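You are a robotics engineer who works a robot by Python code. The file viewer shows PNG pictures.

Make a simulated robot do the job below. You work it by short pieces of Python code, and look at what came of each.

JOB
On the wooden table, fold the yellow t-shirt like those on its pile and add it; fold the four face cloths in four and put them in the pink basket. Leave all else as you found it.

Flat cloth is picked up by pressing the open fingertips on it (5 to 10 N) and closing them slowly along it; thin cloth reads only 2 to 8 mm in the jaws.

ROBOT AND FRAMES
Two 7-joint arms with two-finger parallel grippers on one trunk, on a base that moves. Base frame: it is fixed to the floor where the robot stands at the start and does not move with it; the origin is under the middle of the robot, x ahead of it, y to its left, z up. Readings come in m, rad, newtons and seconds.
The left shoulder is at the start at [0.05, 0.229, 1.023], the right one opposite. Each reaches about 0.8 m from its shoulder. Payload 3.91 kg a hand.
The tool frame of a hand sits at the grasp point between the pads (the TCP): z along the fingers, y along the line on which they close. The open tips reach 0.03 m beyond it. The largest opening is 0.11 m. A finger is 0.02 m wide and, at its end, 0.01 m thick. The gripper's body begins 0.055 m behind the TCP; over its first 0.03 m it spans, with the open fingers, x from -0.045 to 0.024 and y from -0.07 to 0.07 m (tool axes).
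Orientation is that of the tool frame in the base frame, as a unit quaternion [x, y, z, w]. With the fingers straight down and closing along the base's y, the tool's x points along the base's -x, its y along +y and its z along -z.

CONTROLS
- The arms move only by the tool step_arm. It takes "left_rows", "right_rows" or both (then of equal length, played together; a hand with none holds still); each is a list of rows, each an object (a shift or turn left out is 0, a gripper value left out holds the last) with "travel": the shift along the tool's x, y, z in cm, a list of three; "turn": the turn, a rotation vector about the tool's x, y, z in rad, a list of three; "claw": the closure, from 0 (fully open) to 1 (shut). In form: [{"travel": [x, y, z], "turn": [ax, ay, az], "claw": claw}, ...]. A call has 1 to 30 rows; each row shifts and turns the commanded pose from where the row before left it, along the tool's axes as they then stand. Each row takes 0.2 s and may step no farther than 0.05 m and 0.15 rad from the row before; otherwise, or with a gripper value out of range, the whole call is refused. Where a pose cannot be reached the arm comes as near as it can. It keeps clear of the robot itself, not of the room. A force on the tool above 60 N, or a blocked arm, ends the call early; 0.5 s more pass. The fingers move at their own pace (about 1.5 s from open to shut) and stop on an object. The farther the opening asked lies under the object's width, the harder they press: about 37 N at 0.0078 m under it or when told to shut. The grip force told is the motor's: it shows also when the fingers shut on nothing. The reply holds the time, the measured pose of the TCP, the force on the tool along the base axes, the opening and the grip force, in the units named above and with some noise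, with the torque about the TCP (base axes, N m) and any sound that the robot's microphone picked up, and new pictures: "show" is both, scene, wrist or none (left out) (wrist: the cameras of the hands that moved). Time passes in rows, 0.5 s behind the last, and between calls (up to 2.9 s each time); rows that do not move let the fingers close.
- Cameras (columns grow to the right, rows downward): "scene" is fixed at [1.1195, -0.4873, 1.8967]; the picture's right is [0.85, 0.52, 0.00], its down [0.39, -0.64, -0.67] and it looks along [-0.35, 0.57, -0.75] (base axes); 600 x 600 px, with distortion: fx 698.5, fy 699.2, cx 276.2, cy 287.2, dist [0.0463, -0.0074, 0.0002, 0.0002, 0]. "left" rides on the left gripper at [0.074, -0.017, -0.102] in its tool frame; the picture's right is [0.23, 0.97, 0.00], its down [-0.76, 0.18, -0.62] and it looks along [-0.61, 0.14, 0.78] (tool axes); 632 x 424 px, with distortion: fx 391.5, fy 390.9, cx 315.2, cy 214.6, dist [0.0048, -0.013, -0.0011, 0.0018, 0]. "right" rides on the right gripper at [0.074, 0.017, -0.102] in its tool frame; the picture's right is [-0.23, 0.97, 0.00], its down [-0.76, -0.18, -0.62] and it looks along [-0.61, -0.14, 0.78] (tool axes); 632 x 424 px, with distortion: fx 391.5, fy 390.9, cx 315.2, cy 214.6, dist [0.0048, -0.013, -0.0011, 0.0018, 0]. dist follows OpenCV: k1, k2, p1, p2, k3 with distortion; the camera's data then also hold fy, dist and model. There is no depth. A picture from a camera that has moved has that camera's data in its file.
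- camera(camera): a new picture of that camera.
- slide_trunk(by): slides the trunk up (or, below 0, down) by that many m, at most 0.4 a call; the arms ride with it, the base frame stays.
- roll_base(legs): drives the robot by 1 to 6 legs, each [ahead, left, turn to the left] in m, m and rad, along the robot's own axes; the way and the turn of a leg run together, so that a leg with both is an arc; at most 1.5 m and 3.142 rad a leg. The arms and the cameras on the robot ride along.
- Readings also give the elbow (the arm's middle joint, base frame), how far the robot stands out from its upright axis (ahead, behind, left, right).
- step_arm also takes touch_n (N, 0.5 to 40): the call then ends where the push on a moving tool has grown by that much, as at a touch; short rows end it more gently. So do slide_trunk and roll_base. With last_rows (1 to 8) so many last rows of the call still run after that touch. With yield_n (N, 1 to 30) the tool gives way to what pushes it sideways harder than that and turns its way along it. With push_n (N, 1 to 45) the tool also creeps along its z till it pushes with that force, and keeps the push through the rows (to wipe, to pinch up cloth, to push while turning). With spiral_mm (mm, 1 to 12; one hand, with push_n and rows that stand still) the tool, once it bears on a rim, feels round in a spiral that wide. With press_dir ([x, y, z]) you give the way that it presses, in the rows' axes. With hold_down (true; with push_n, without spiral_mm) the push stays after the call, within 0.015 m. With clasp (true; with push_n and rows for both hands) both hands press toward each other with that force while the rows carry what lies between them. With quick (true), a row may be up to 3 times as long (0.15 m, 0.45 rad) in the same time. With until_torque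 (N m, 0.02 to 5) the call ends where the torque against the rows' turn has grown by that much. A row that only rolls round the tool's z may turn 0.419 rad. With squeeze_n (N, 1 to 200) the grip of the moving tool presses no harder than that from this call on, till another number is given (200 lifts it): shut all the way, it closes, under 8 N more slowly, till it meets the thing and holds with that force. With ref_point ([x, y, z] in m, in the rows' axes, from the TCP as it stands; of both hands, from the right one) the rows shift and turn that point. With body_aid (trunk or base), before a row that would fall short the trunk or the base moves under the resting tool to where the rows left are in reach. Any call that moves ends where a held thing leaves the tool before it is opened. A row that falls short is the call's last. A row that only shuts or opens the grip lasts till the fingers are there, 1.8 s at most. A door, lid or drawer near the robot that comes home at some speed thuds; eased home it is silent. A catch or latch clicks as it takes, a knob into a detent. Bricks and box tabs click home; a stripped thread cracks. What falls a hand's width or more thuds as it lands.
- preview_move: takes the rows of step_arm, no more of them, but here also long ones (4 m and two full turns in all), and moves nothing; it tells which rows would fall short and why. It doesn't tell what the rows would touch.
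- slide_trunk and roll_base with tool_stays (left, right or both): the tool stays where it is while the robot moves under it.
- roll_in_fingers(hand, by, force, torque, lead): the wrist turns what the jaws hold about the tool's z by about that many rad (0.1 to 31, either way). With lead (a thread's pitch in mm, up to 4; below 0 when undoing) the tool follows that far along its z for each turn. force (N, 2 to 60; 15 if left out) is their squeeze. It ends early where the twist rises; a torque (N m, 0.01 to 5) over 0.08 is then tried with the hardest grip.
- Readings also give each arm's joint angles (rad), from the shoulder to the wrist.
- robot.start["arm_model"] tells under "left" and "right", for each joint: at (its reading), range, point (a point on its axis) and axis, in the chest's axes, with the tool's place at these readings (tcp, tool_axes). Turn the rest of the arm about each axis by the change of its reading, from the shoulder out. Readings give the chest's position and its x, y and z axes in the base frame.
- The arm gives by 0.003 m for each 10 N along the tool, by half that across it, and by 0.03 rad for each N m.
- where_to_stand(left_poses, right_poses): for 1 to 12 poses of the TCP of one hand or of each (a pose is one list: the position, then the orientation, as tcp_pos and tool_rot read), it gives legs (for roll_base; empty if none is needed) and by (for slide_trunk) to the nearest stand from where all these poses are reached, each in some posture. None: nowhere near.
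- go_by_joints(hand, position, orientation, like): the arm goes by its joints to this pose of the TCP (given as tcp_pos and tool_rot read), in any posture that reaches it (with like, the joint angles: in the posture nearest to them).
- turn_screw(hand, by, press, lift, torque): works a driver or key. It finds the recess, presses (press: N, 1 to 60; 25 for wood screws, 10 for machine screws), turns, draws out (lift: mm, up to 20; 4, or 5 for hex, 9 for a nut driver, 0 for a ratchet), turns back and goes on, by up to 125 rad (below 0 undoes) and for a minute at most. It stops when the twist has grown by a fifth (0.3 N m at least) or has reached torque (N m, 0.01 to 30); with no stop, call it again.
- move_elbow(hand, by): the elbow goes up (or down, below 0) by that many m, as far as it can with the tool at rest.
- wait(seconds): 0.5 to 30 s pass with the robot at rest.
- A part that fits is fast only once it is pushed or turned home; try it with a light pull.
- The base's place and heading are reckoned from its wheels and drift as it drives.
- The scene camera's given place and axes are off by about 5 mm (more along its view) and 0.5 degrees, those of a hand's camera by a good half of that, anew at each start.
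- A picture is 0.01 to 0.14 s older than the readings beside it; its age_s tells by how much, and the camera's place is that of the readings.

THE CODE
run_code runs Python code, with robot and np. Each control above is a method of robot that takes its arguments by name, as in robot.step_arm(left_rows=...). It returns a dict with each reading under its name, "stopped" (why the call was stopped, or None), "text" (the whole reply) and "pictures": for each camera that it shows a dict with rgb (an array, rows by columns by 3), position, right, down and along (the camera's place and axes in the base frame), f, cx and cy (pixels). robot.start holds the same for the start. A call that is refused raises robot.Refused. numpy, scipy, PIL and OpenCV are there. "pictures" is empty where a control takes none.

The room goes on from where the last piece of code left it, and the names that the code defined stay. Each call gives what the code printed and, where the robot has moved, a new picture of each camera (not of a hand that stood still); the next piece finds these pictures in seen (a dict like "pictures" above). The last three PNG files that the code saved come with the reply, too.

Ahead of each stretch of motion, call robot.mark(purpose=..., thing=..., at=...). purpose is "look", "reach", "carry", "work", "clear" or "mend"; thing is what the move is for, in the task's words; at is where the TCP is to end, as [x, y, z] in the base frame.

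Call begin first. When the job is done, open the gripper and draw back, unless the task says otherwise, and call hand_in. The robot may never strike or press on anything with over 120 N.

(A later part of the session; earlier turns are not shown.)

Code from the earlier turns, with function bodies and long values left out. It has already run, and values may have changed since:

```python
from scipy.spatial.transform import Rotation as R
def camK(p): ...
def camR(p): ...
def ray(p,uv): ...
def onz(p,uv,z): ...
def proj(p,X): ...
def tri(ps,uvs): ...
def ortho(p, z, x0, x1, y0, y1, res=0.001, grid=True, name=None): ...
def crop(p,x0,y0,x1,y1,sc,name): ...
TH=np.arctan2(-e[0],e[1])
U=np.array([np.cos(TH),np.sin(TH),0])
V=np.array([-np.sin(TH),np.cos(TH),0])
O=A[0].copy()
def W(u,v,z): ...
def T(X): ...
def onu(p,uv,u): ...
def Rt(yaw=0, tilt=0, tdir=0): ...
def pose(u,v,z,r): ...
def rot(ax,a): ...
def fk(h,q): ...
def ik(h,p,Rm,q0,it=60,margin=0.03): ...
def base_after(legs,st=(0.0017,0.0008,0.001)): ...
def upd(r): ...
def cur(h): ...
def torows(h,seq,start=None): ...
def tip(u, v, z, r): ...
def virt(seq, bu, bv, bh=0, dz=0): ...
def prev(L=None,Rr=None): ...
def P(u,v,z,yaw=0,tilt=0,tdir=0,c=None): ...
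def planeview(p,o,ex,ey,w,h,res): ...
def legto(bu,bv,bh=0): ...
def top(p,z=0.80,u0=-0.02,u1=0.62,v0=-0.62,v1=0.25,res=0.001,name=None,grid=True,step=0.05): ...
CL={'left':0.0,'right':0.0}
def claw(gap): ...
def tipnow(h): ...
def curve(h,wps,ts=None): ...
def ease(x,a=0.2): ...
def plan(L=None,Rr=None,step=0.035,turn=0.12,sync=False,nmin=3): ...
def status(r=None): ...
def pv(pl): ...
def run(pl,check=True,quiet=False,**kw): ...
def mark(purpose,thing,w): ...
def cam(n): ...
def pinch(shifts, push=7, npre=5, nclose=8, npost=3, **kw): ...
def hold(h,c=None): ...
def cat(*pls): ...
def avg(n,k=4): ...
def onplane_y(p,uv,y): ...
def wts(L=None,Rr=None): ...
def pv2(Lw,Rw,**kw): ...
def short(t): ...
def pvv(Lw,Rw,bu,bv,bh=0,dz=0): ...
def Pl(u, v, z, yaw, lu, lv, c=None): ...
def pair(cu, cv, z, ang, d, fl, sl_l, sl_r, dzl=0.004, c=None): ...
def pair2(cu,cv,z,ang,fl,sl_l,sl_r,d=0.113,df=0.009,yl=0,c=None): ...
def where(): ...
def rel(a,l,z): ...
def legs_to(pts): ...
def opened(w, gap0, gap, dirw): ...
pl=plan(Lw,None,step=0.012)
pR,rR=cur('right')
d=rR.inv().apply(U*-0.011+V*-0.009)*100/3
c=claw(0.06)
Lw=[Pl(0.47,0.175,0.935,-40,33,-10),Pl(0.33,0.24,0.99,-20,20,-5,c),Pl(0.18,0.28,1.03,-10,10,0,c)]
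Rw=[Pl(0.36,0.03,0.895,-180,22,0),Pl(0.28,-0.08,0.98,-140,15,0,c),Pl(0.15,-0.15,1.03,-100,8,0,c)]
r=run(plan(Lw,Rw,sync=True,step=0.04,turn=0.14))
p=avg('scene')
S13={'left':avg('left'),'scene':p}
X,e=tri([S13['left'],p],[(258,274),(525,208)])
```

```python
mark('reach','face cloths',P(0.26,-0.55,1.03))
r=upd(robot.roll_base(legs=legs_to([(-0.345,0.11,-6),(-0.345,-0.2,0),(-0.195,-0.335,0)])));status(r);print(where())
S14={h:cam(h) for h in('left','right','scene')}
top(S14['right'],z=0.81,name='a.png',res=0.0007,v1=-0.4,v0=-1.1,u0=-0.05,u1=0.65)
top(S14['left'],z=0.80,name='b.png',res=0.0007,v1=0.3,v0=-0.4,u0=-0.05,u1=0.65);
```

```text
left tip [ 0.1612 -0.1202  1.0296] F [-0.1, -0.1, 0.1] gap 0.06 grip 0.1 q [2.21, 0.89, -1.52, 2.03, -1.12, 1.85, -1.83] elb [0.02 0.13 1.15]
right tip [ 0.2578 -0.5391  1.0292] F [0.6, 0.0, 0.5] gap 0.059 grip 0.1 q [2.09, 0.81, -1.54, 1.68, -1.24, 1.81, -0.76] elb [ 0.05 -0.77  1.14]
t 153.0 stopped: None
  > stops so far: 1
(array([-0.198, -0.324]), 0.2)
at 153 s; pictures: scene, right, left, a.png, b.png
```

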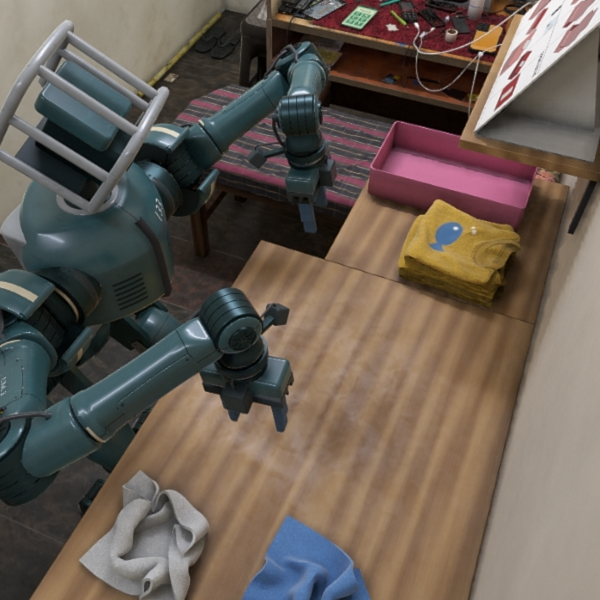

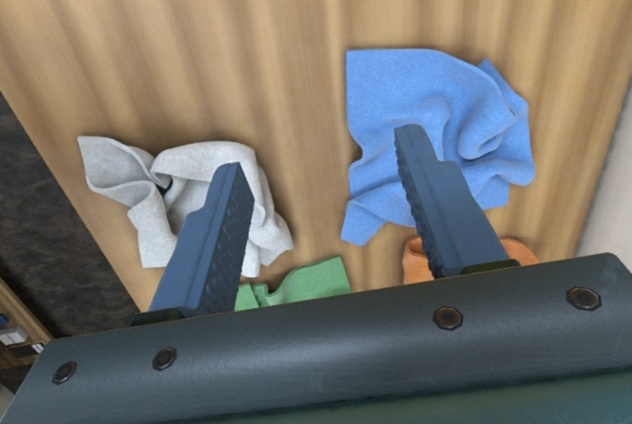

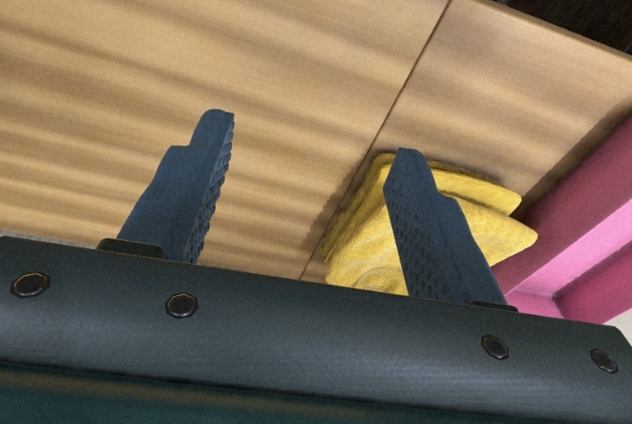

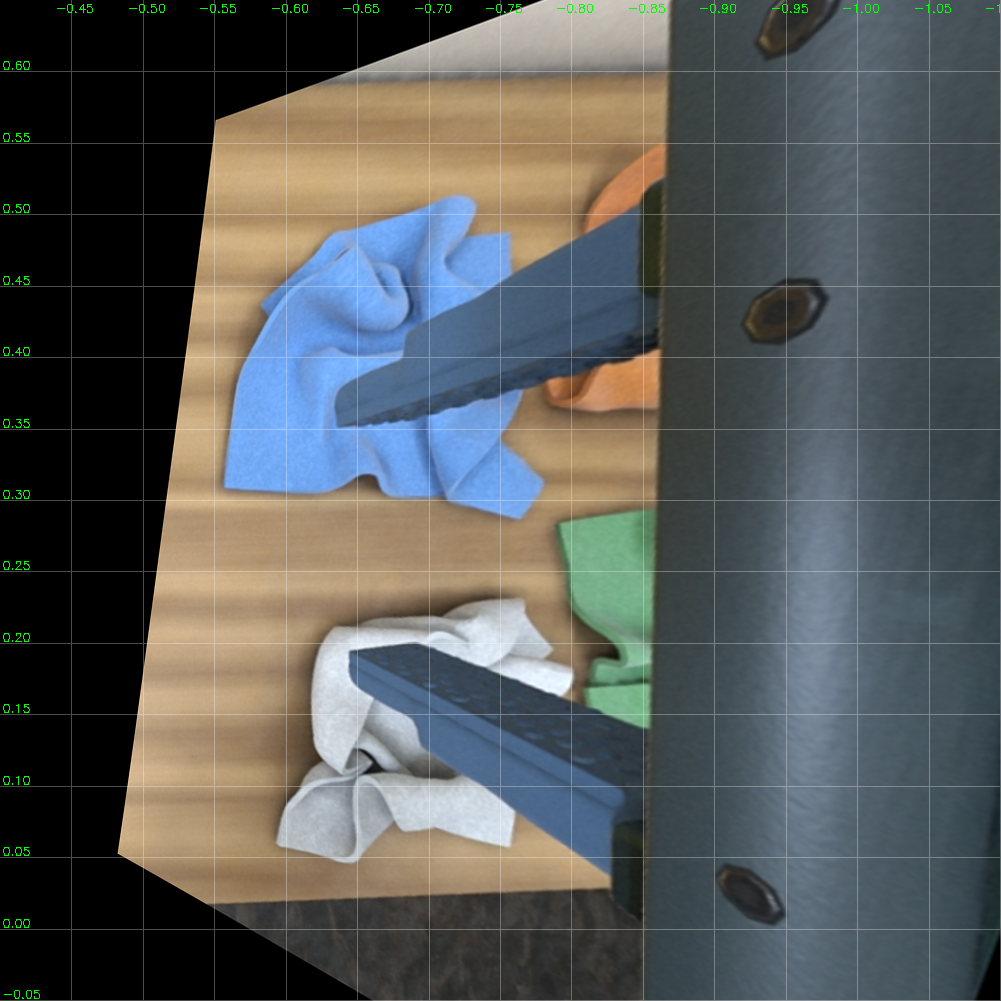

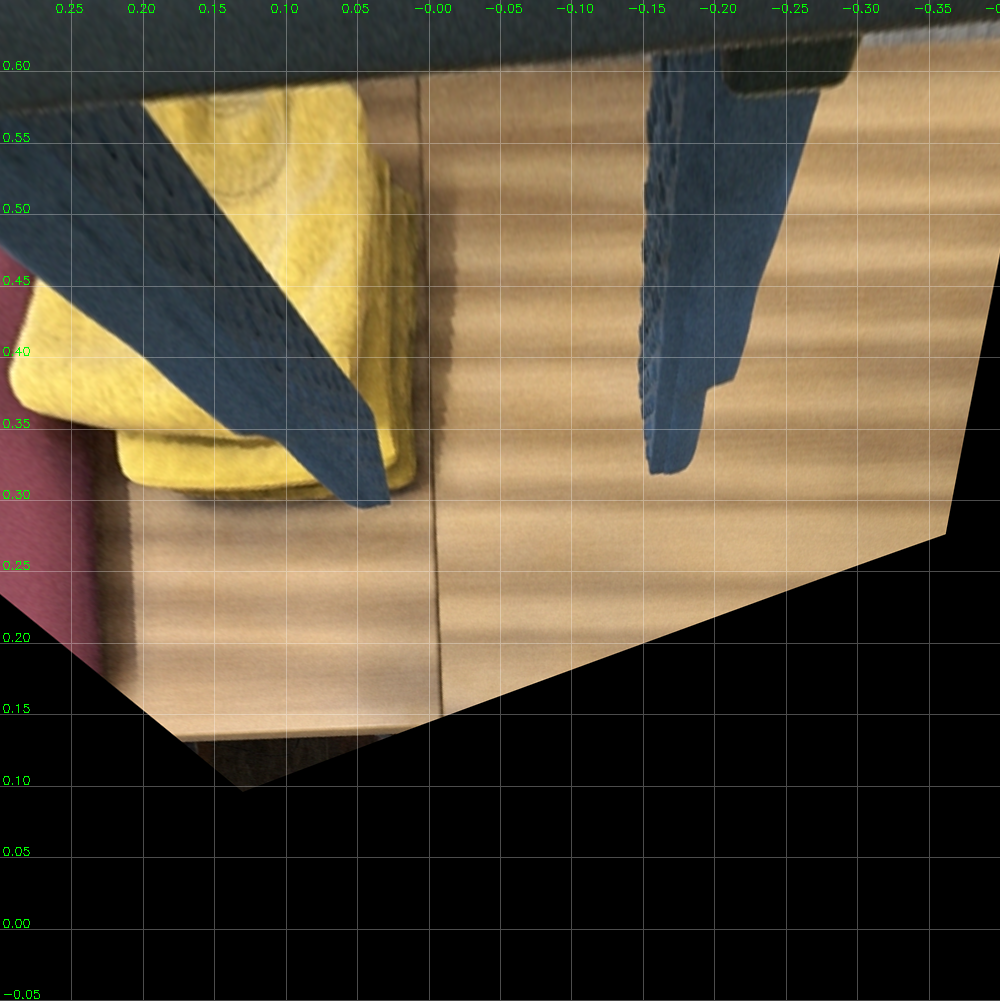

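```python
O0=O.copy();TH0=TH;U0=U.copy();V0=V.copy()
def setframe(du,dv,dth):
    # move the table frame: new origin at (du,dv) of the present frame, turned by dth deg
    global O,U,V,TH
    O=O+U*du+V*dv;TH=TH+np.radians(dth);U=np.array([np.cos(TH),np.sin(TH),0]);V=np.array([-np.sin(TH),np.cos(TH),0])
def fixscene(p):
    q=dict(p);Rz=R.from_euler('z',TH-TH0)
    q['position']=Rz.apply(np.array(p['position'])-O0)+O
    for k in('right','down','along'):q[k]=Rz.apply(p[k])
    return q
def cam(n):
    p=robot.camera(camera=n)['pictures'][n]
    return fixscene(p) if n=='scene' else p
setframe(-0.007,-0.007,1.9)
print(where())
pr=avg('right',6)
crop(pr,320,30,560,270,5,'a.png');crop(pr,60,110,370,320,4,'b.png')
top(pr,z=0.805,name='c.png',res=0.0005,v1=-0.5,v0=-0.92,u0=-0.03,u1=0.62);
```

```text
(array([-0.201, -0.31 ]), -1.7)
at 153 s; pictures: a.png, b.png, c.png
```

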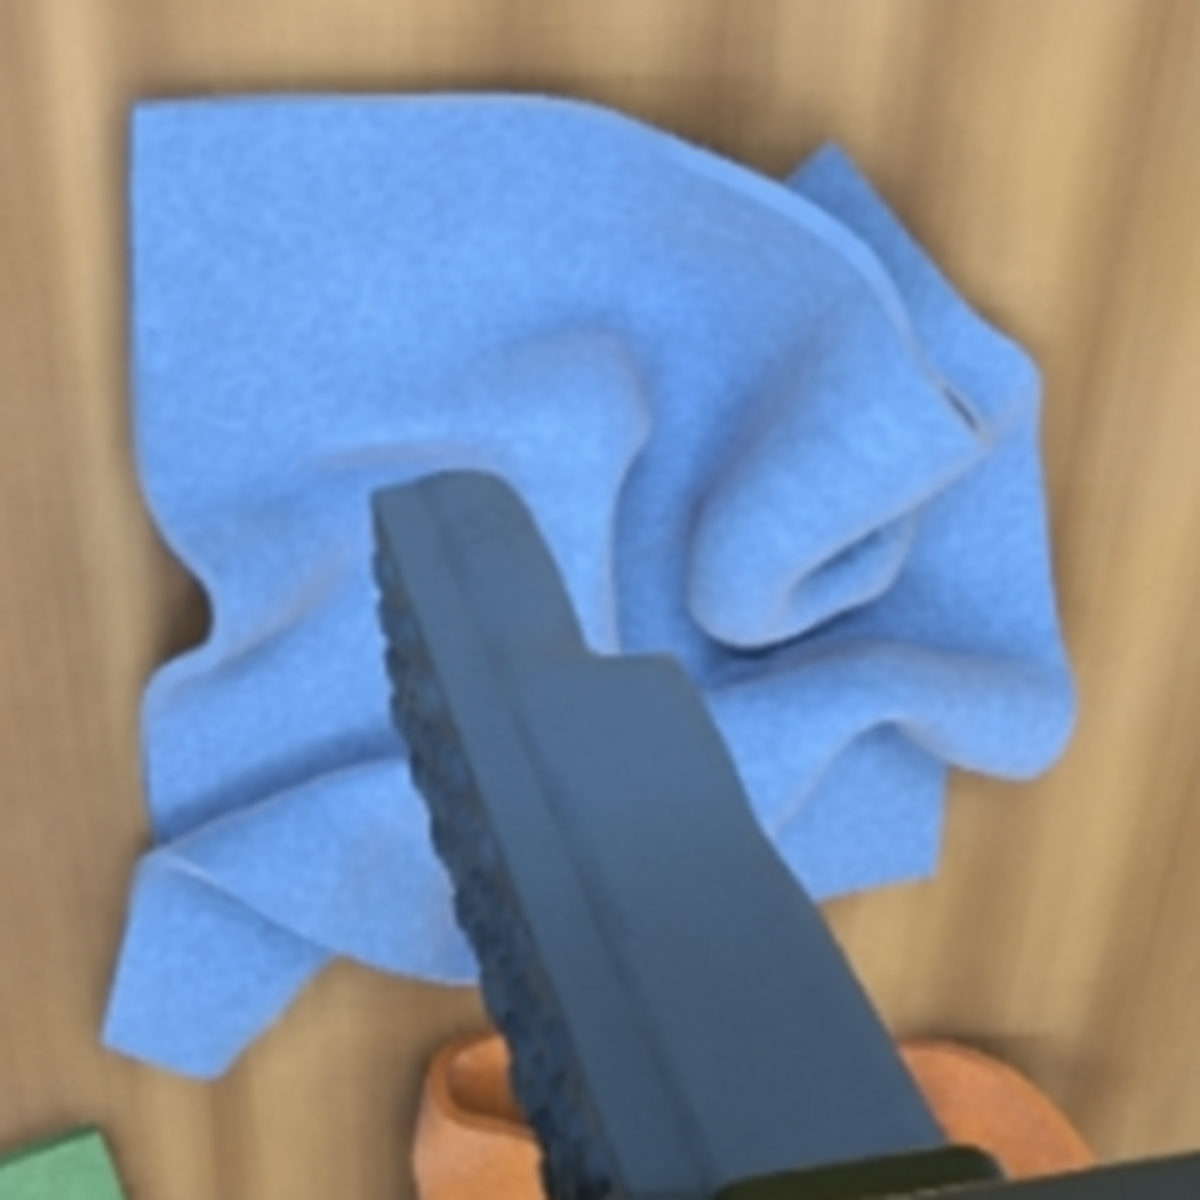

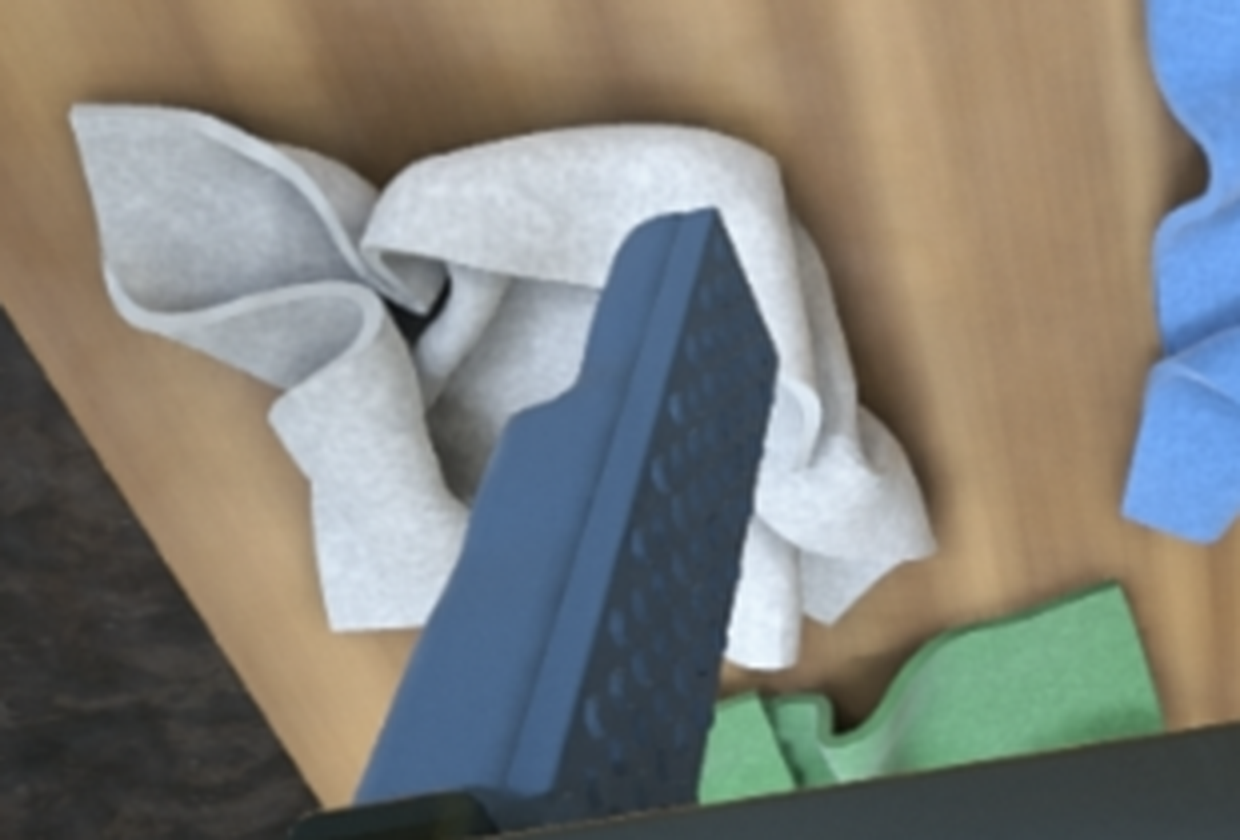

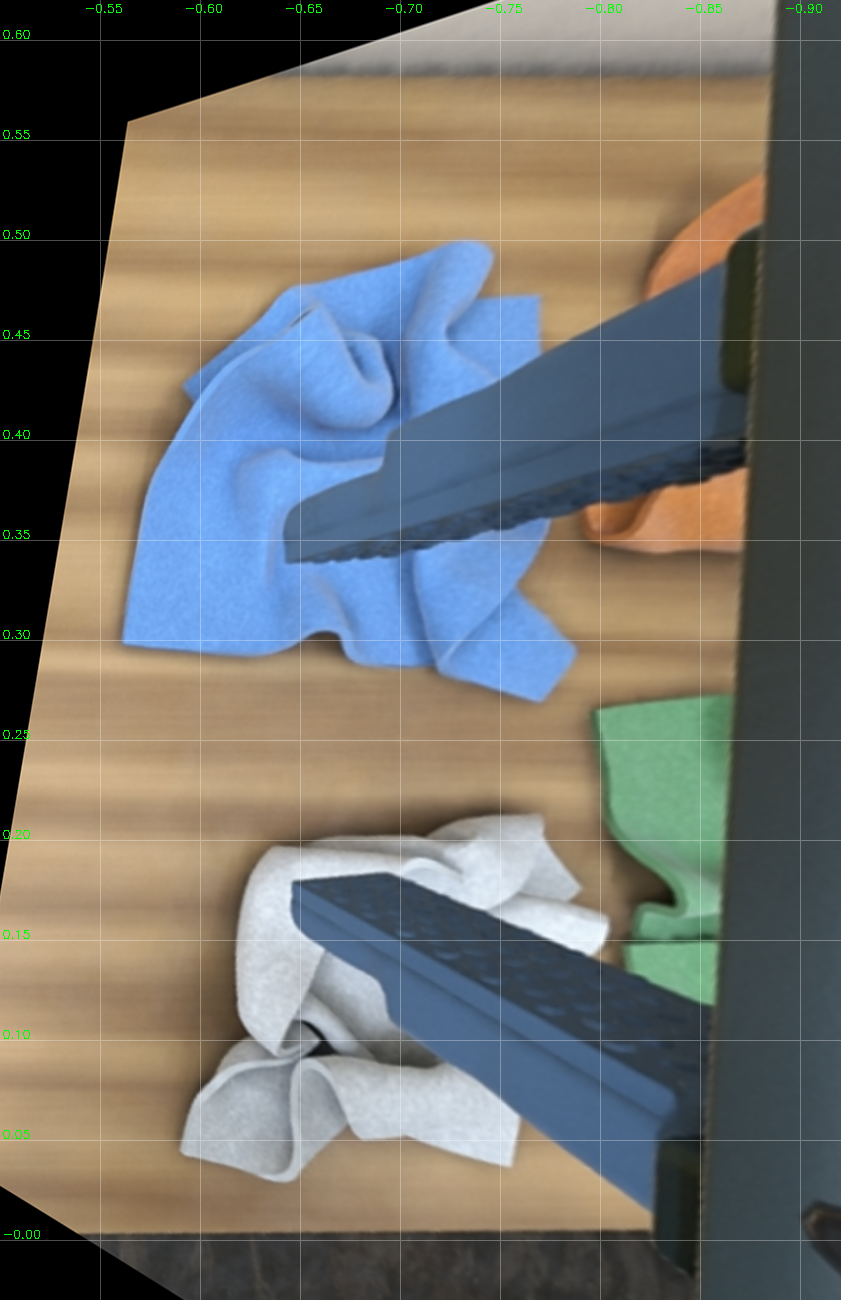

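```python
mark('reach','blue face cloth',P(0.26,-0.83,1.03))
r=upd(robot.roll_base(legs=legs_to([(-0.2,-0.61,0)])));status(r);print(where())
S15={'right':avg('right'),'left':avg('left')}
top(S15['right'],z=0.805,name='a.png',res=0.0005,v1=-0.7,v0=-1.1,u0=-0.03,u1=0.62)
top(S15['left'],z=0.805,name='b.png',res=0.0007,v1=-0.1,v0=-0.8,u0=-0.03,u1=0.62);
```

```text
left tip [ 0.1597 -0.4022  1.0296] F [-0.2, 0.0, -0.1] gap 0.06 grip 0.1 q [2.21, 0.89, -1.52, 2.03, -1.12, 1.85, -1.83] elb [ 0.02 -0.15  1.15]
right tip [ 0.2536 -0.8219  1.0294] F [0.2, -0.2, 0.5] gap 0.059 grip 0.1 q [2.09, 0.81, -1.54, 1.68, -1.24, 1.81, -0.76] elb [ 0.05 -1.05  1.14]
t 156.3 stopped: None
  > stops so far: 1
(array([-0.201, -0.603]), -0.3)
at 156 s; pictures: scene, right, left, a.png, b.png
```

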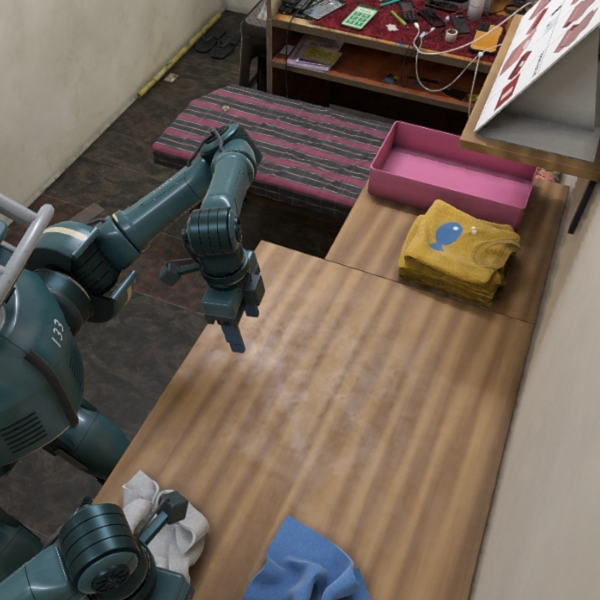

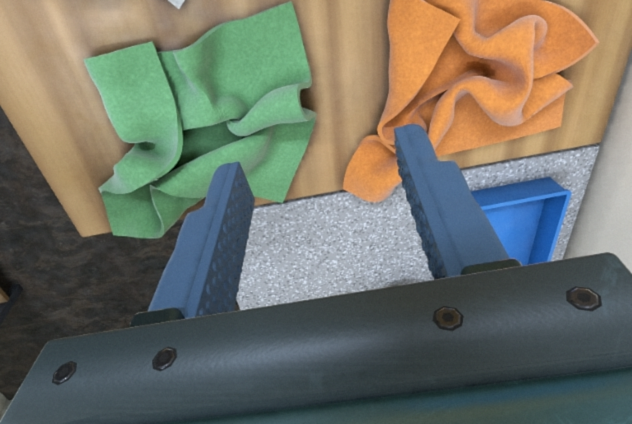

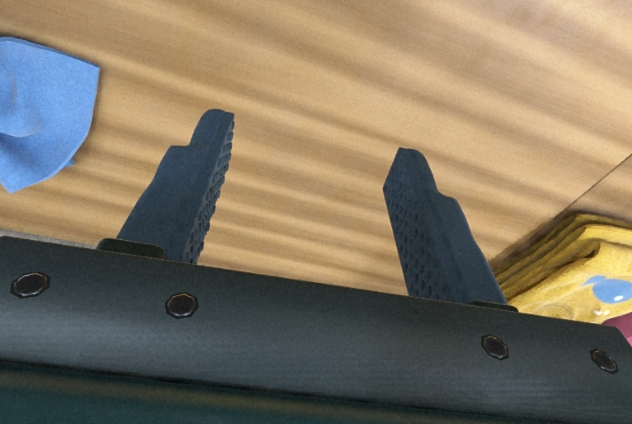

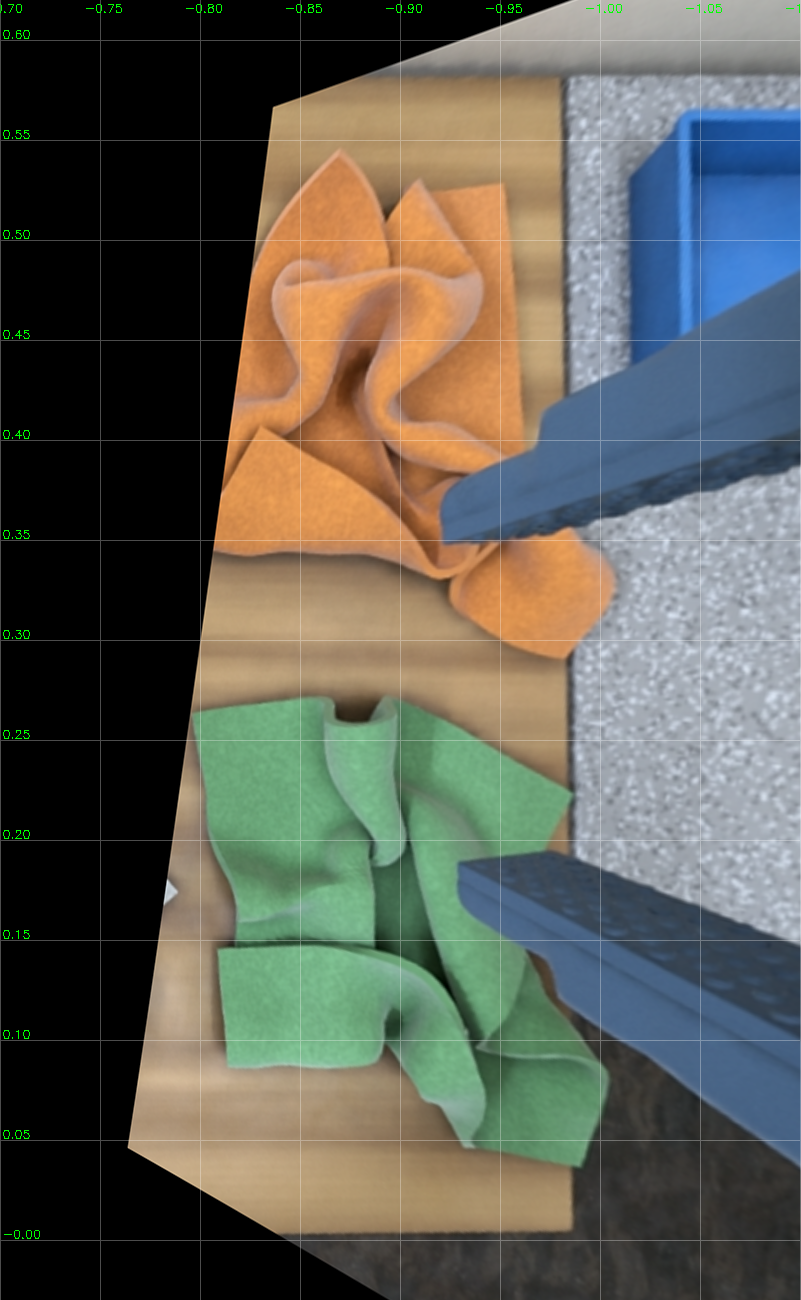

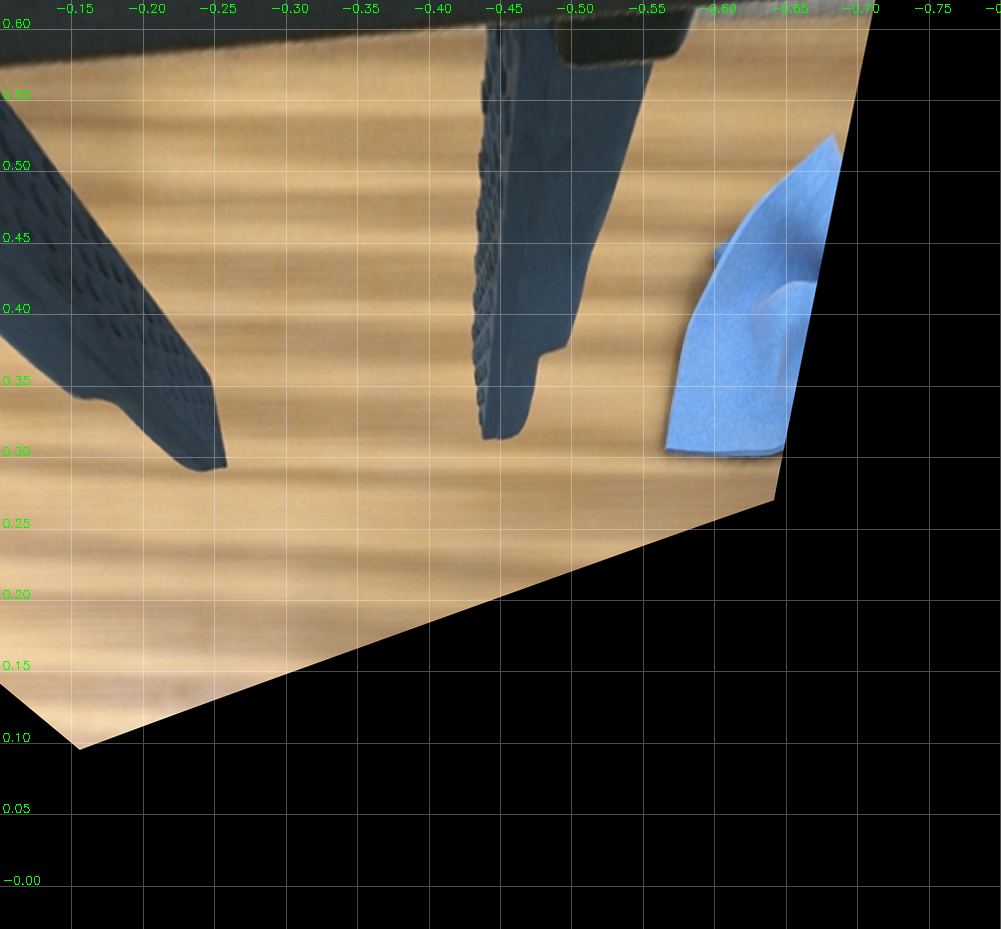

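```python
c=claw(0.042)
Lw=[P(0.28,-0.53,0.93,-35,4,0,c),P(0.317,-0.578,0.85,-45,0,0,c)]
Rw=[P(0.27,-0.785,0.94,-15,3,0,c),P(0.283,-0.765,0.855,20,0,0,c)]
pl=plan(Lw,Rw,sync=True,step=0.04,turn=0.145);print(len(pl['left']))
mark('reach','blue face cloth',Rw[-1])
r=run(pl)
S16={'right':avg('right'),'left':avg('left')}
top(S16['left'],z=0.808,name='a.png',res=0.00025,v1=-0.5,v0=-0.7,u0=0.24,u1=0.42,step=0.02)
top(S16['right'],z=0.806,name='b.png',res=0.00025,v1=-0.66,v0=-0.86,u0=0.22,u1=0.40,step=0.02);
```

```text
16
left tip [ 0.317  -0.5786  0.8495] F [0.0, -0.2, 0.1] gap 0.0426 grip 0.1 q [1.72, 0.23, -1.64, 1.3, -1.42, 1.57, -2.86] elb [ 0.15 -0.33  1.07]
right tip [ 0.2832 -0.7654  0.8543] F [0.3, 0.0, 0.4] gap 0.041 grip 0.0 q [1.69, 0.65, -1.57, 1.66, -1.47, 1.63, -2.49] elb [ 0.11 -1.01  1.05]
t 159.9 stopped: None
  > left joints allow a turn about the tool's z of: [0.0, -6.109]
  > right joints allow a turn about the tool's z of: [5.76, -0.524]
  > stops so far: 1
at 160 s; pictures: scene, right, left, a.png, b.png
```

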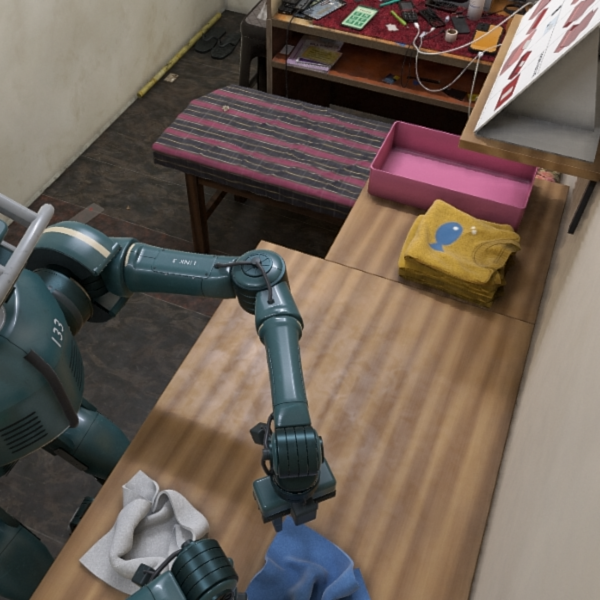

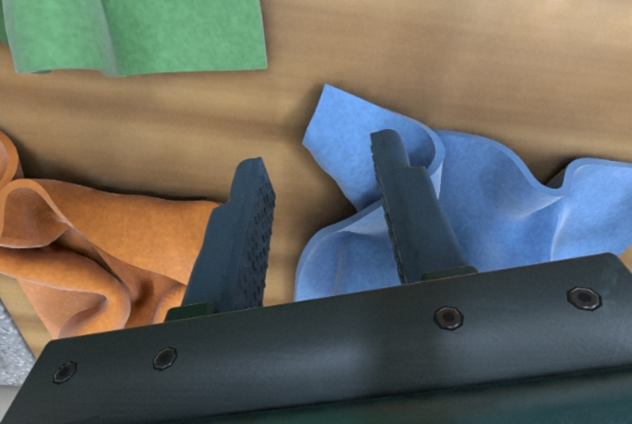

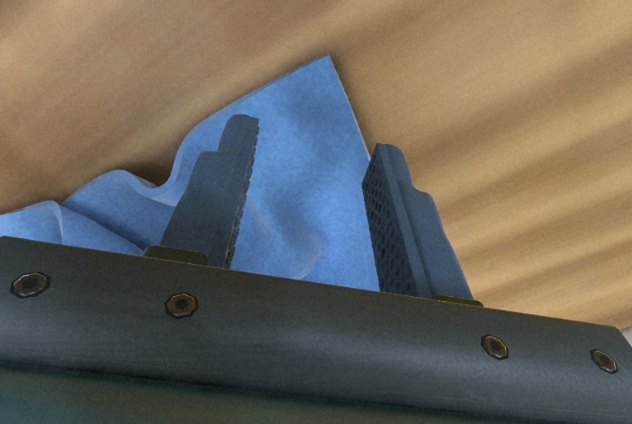

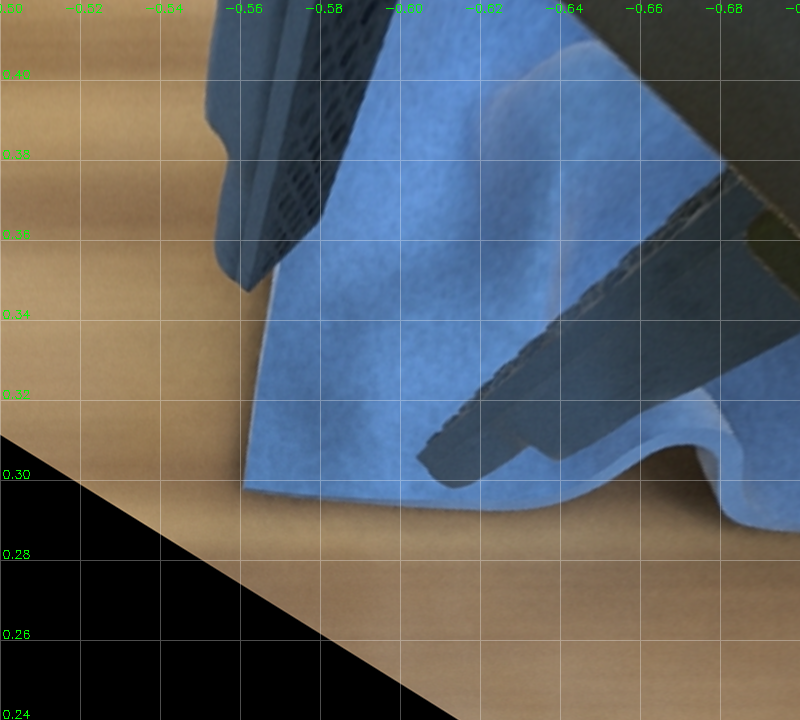

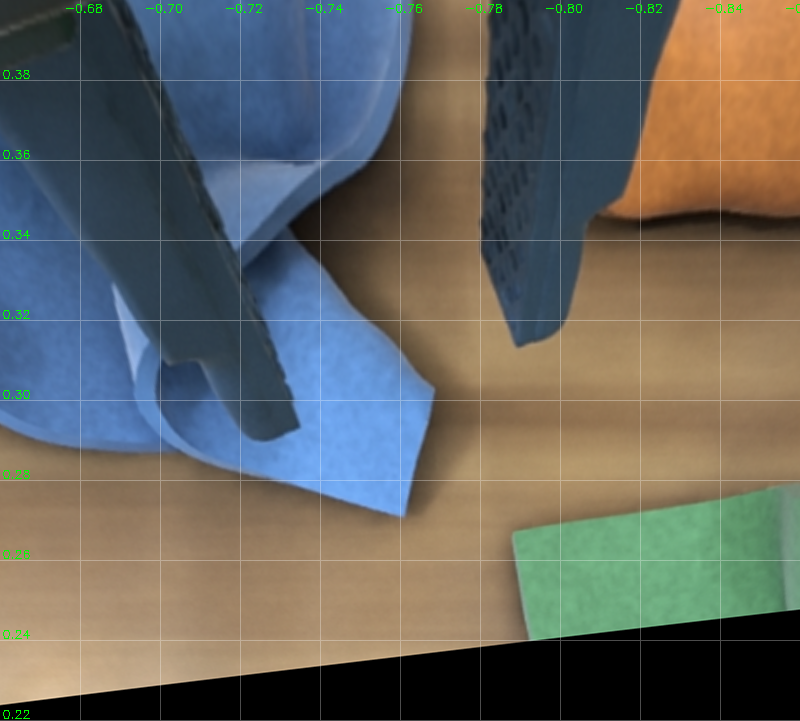

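```python
def run_roll(h,target,other=None,n=8):
    pl=plan(*( ([target],other) if h=='left' else (other,[target]) ),step=0.03,turn=0.148);return run(pl,quiet=True)
cr=claw(0.032)
Rw=[P(0.283,-0.756,0.85,-65,0,0,cr),P(0.283,-0.754,0.835,-150,0,0,cr),P(0.283,-0.754,0.812,-150,0,0,cr)]
Lw=[P(0.314,-0.578,0.84,-45,0,0),P(0.313,-0.577,0.828,-45,0,0),P(0.312,-0.577,0.814,-45,0,0)]
mark('reach','blue face cloth',Rw[-1])
r=run(plan(Lw,Rw,sync=True,step=0.014,turn=0.148))
```

```text
left tip [ 0.3123 -0.5767  0.8148] F [0.2, 0.0, 0.2] gap 0.0426 grip 0.0 q [1.66, 0.25, -1.67, 1.34, -1.46, 1.52, -2.84] elb [ 0.16 -0.32  1.05]
right tip [ 0.2824 -0.7538  0.8126] F [0.3, -0.2, 0.5] gap 0.032 grip 0.2 q [1.71, 0.62, -1.73, 1.66, -1.46, 1.49, 0.5] elb [ 0.11 -1.    1.06]
t 165.5 stopped: None
  > left joints allow a turn about the tool's z of: [0.175, -5.934]
  > right joints allow a turn about the tool's z of: [2.443, -3.491]
  > stops so far: 1
at 165 s; pictures: scene, right, left
```

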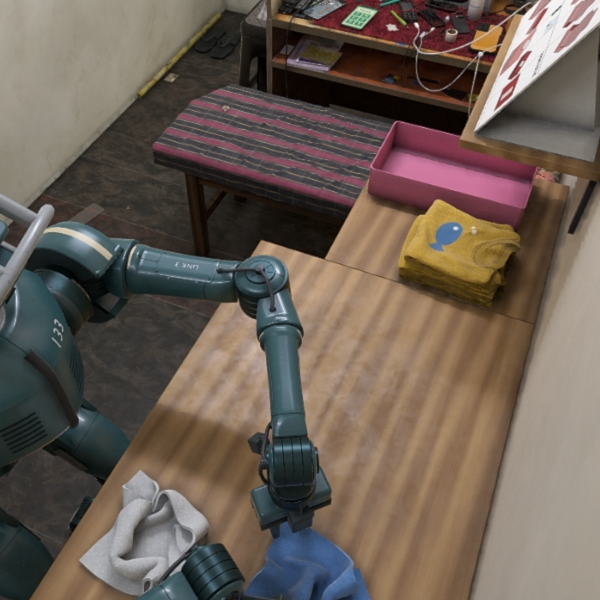

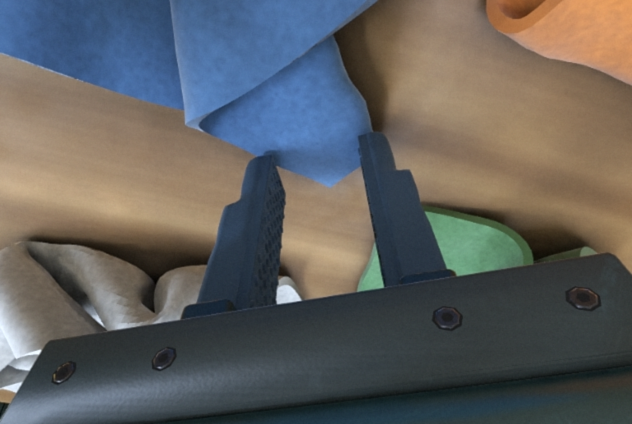

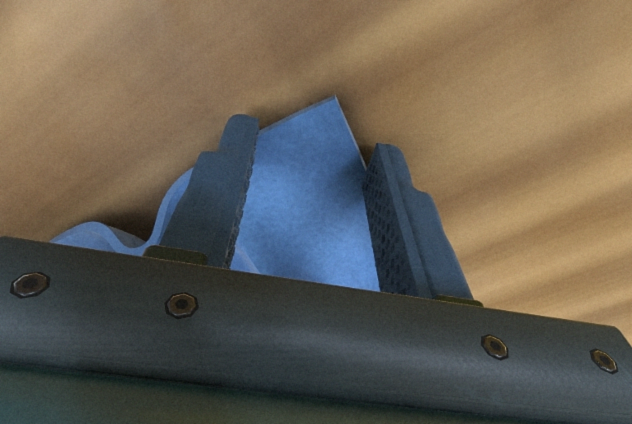

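```python
def pinch(shifts,push=7,npre=5,nclose=8,npost=3,pre=None,**kw):
    rows={}
    for h,sh in shifts.items():
        p,r=cur(h);d=r.inv().apply(U*sh[0]+V*sh[1])*100/nclose;c0=CL[h]
        rw=[{'travel':[0,0,0],'claw':c0} for _ in range(npre)]
        if pre and h in pre: rw[0]['travel']=(r.inv().apply(U*pre[h][0]+V*pre[h][1])*100).tolist()
        rw+=[{'travel':d.tolist(),'claw':float(c0+(1-c0)*(i+1)/nclose)} for i in range(nclose)]
        rw+=[{'travel':[0,0,0],'claw':1.0} for _ in range(npost)]
        rows[h+'_rows']=rw
    r=upd(robot.step_arm(push_n=push,**rows,**kw))
    for h in shifts:CL[h]=1.0
    status(r);return r
r=pinch({'left':(0,0),'right':(0,0)},push=7,npre=6,nclose=7,pre={'right':(0.003,0.002)})
```

```text
left tip [ 0.3114 -0.5777  0.8077] F [0.4, -0.8, 6.9] gap 0.0038 grip 36.8 q [1.65, 0.24, -1.68, 1.34, -1.48, 1.5, -2.84] elb [ 0.15 -0.32  1.04]
right tip [ 0.2857 -0.7517  0.8025] F [-0.1, -0.4, 6.9] gap 0.0074 grip 16.6 q [1.69, 0.61, -1.73, 1.65, -1.48, 1.47, 0.5] elb [ 0.11 -1.    1.05]
t 174.7 stopped: None
  > left joints allow a turn about the tool's z of: [0.175, -5.934]
  > right joints allow a turn about the tool's z of: [2.443, -3.491]
  > stops so far: 1
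at 175 s; pictures: scene, right, left
```

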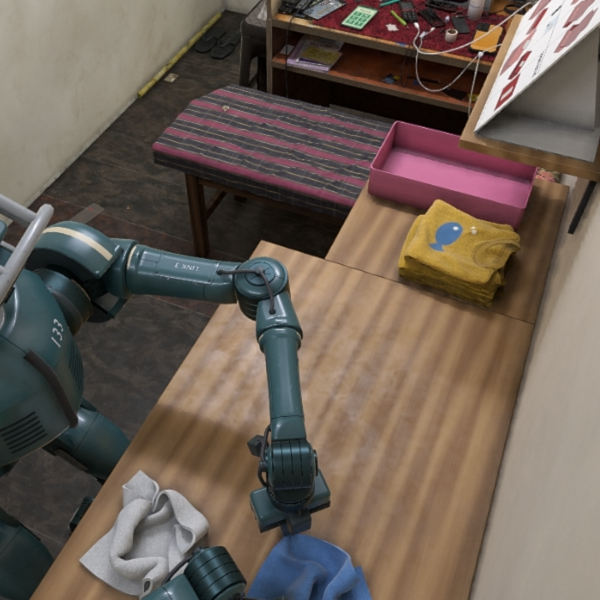

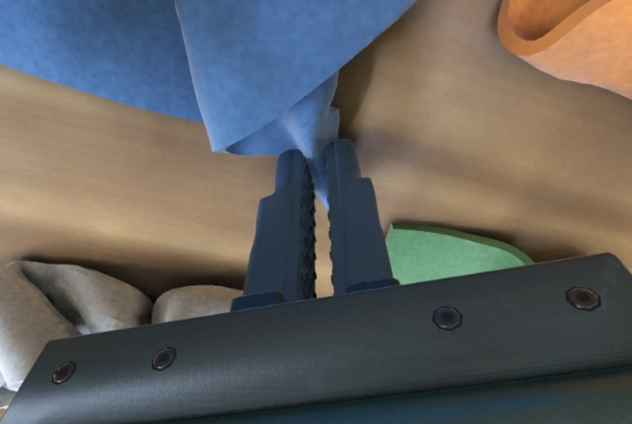

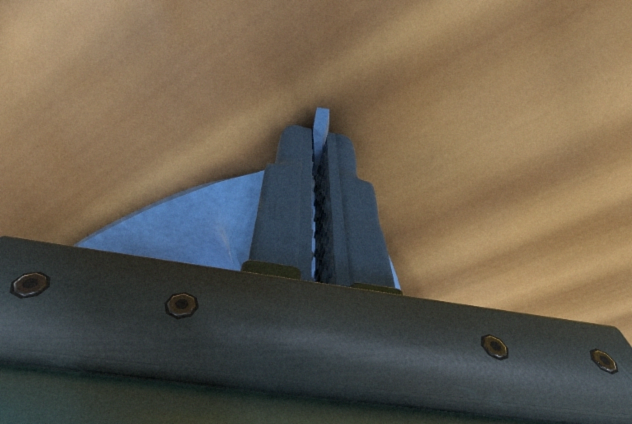

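```python
Lw=[P(0.315,-0.565,0.88,-43,3,0),P(0.325,-0.52,1.0,-40,12,0),P(0.32,-0.47,1.13,-38,24,0)]
Rw=[P(0.295,-0.745,0.875,-130,3,0),P(0.32,-0.72,0.995,-85,12,0),P(0.32,-0.685,1.125,-45,24,0)]
pl=plan(Lw,Rw,sync=True,step=0.035,turn=0.14);print(len(pl['left']))
mark('work','blue face cloth',Rw[-1])
r=run(pl)
```

```text
17
left tip [ 0.3209 -0.47    1.1258] F [-0.3, -0.3, 0.0] gap 0.0037 grip 37.1 q [2.18, 0.48, -1.47, 1.37, -1.44, 1.8, -2.89] elb [ 0.08 -0.25  1.19]
right tip [ 0.3224 -0.6826  1.1213] F [0.2, -0.1, 0.3] gap 0.0038 grip 36.8 q [2.15, 0.32, -1.44, 1.28, -1.47, 1.8, -1.37] elb [ 0.1  -0.91  1.19]
t 178.5 stopped: None
  > left joints allow a turn about the tool's z of: [0.0, -5.934]
  > right joints allow a turn about the tool's z of: [4.363, -1.571]
  > stops so far: 1
at 179 s; pictures: scene, right, left
```

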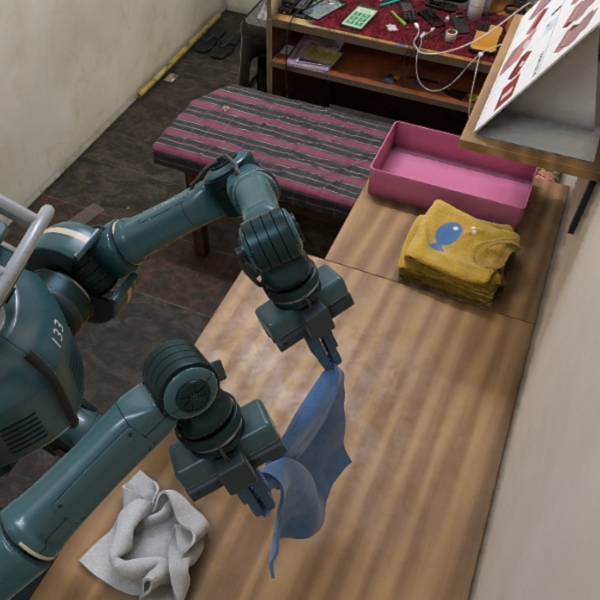

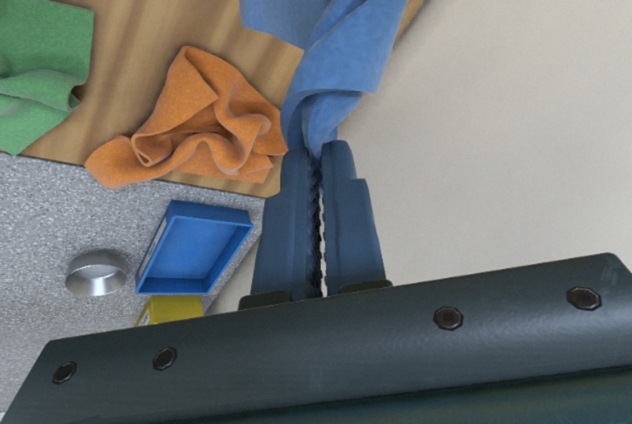

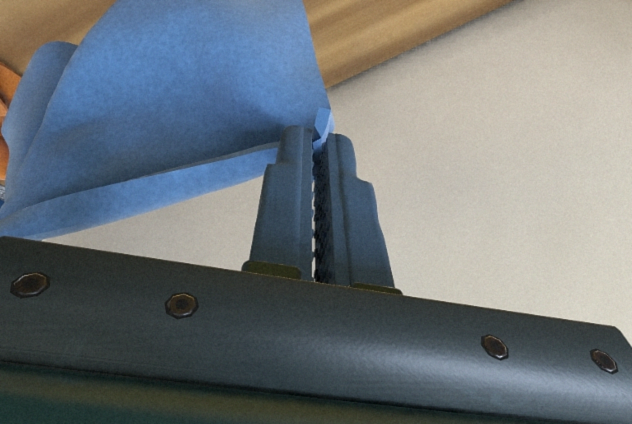

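```python
p=avg('scene');crop(p,220,340,400,600,5,'a.png')
for u in(0.31,0.33,0.35):print(u,T(onu(p,[[351,461],[273,578],[338,366],[265,517]],u)).round(3).tolist())
pr=avg('right');top(pr,z=0.81,name='b.png',res=0.0005,v1=-0.72,v0=-1.1,u0=0.1,u1=0.62);S17={'right':pr}
```

```text
0.31 [[0.31, -0.158, 0.285], [0.31, -0.642, 0.733], [0.31, -0.385, 0.989], [0.31, -0.666, 1.014]]
0.33 [[0.33, -0.26, 0.476], [0.33, -0.686, 0.872], [0.33, -0.46, 1.097], [0.33, -0.707, 1.119]]
0.35 [[0.35, -0.361, 0.667], [0.35, -0.731, 1.01], [0.35, -0.535, 1.205], [0.35, -0.748, 1.223]]
at 180 s; pictures: a.png, b.png
```

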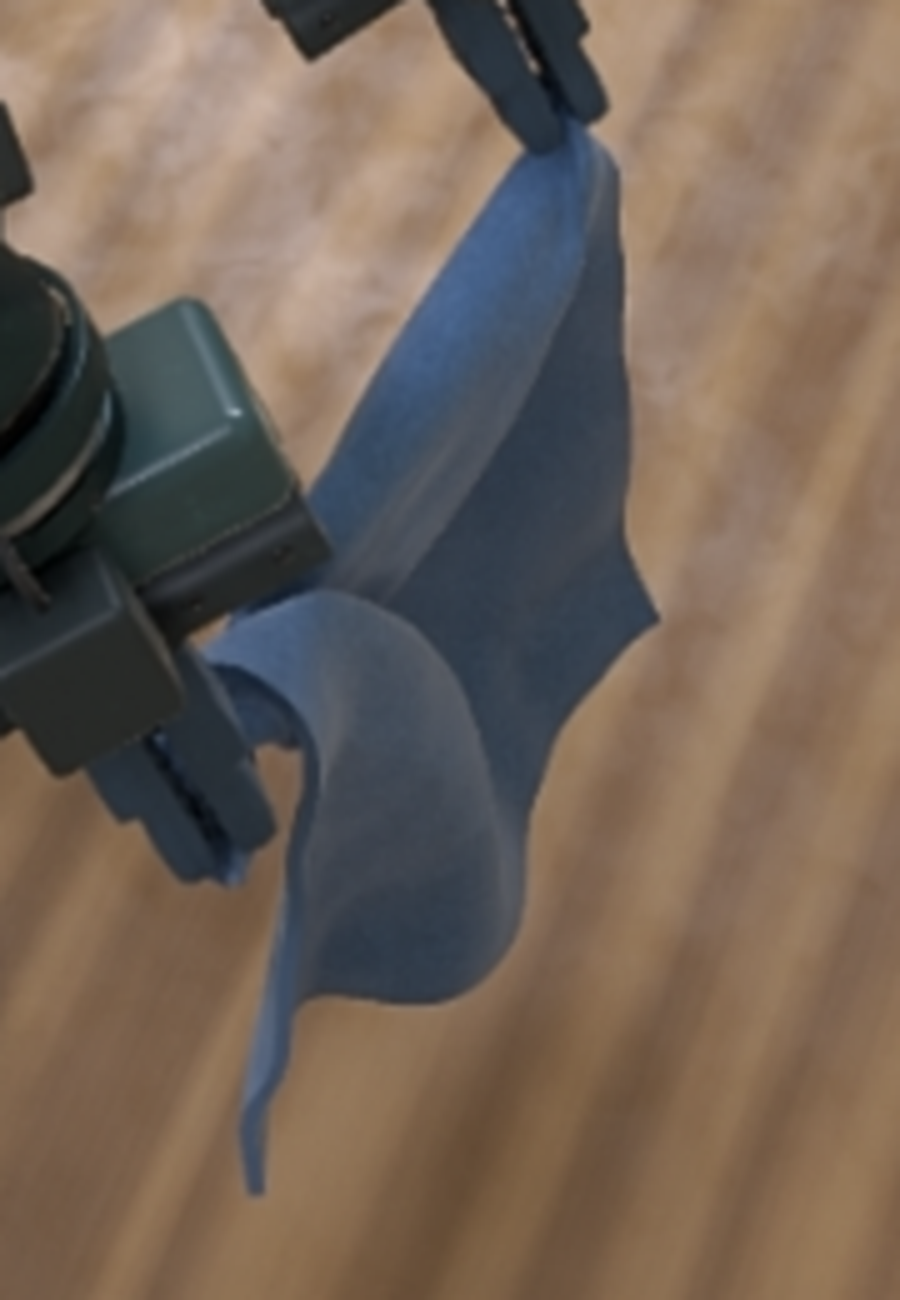

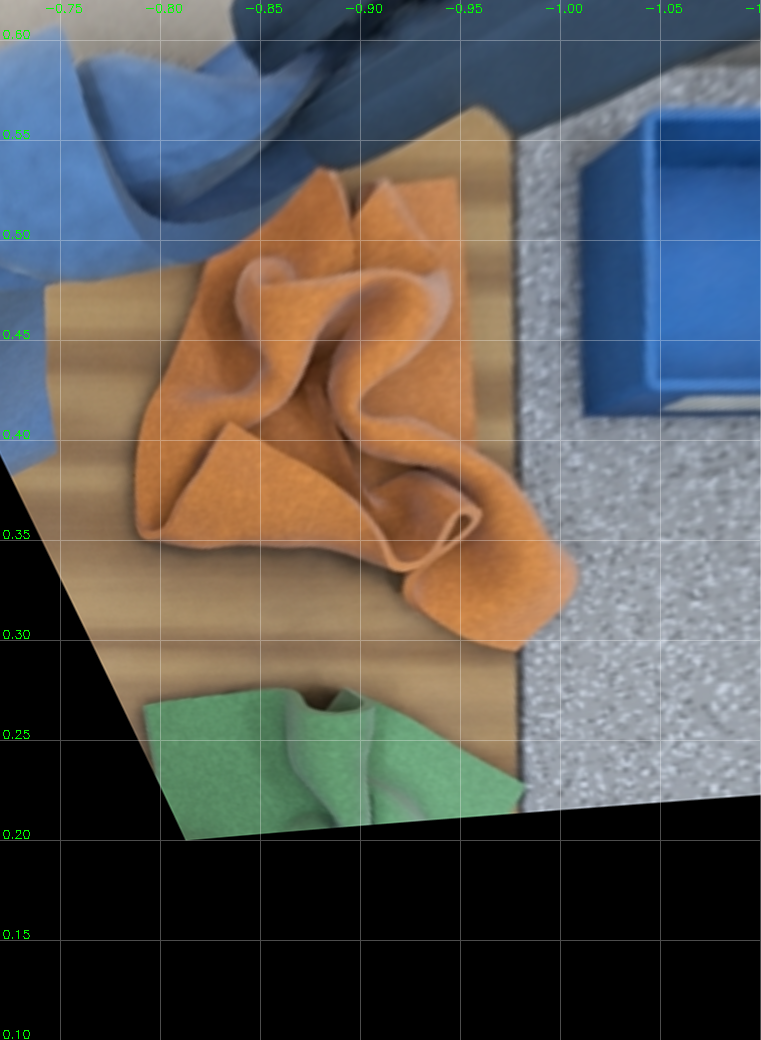

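```python
pL,rL=cur('left');d=rL.inv().apply(V*0.005)*100
mark('work','blue face cloth',(pL+V*0.05,))
r=upd(robot.step_arm(left_rows=[{'travel':d.tolist()}]*18,touch_n=1.2));status(r)
print('span',np.linalg.norm(tipnow('left')-tipnow('right')))
p=avg('scene');crop(p,220,300,420,600,4.5,'a.png')
```

```text
left tip [ 0.3216 -0.4608  1.1249] F [-0.1, -0.7, -0.1] gap 0.0037 grip 36.8 q [2.17, 0.5, -1.46, 1.38, -1.44, 1.8, -2.91] elb [ 0.08 -0.24  1.18]
right tip [ 0.3224 -0.6824  1.121 ] F [0.1, 0.0, 0.6] gap 0.0038 grip 37.0 q [2.15, 0.32, -1.44, 1.28, -1.47, 1.8, -1.37] elb [ 0.1  -0.91  1.19]
t 181.6 stopped: stopped in row 4 (left hand): the force on the tool changed by as much as was asked; the commanded pose now lies on the row's line, as far along as the tool got
  > left joints allow a turn about the tool's z of: [0.0, -5.934]
  > stops so far: 1
  > stopped in row 4 (left hand): the force on the tool changed by as much as was asked; the commanded pose now lies on the row's line, as far along as the tool got
span 0.22160976902057983
at 182 s; pictures: scene, left, a.png
```

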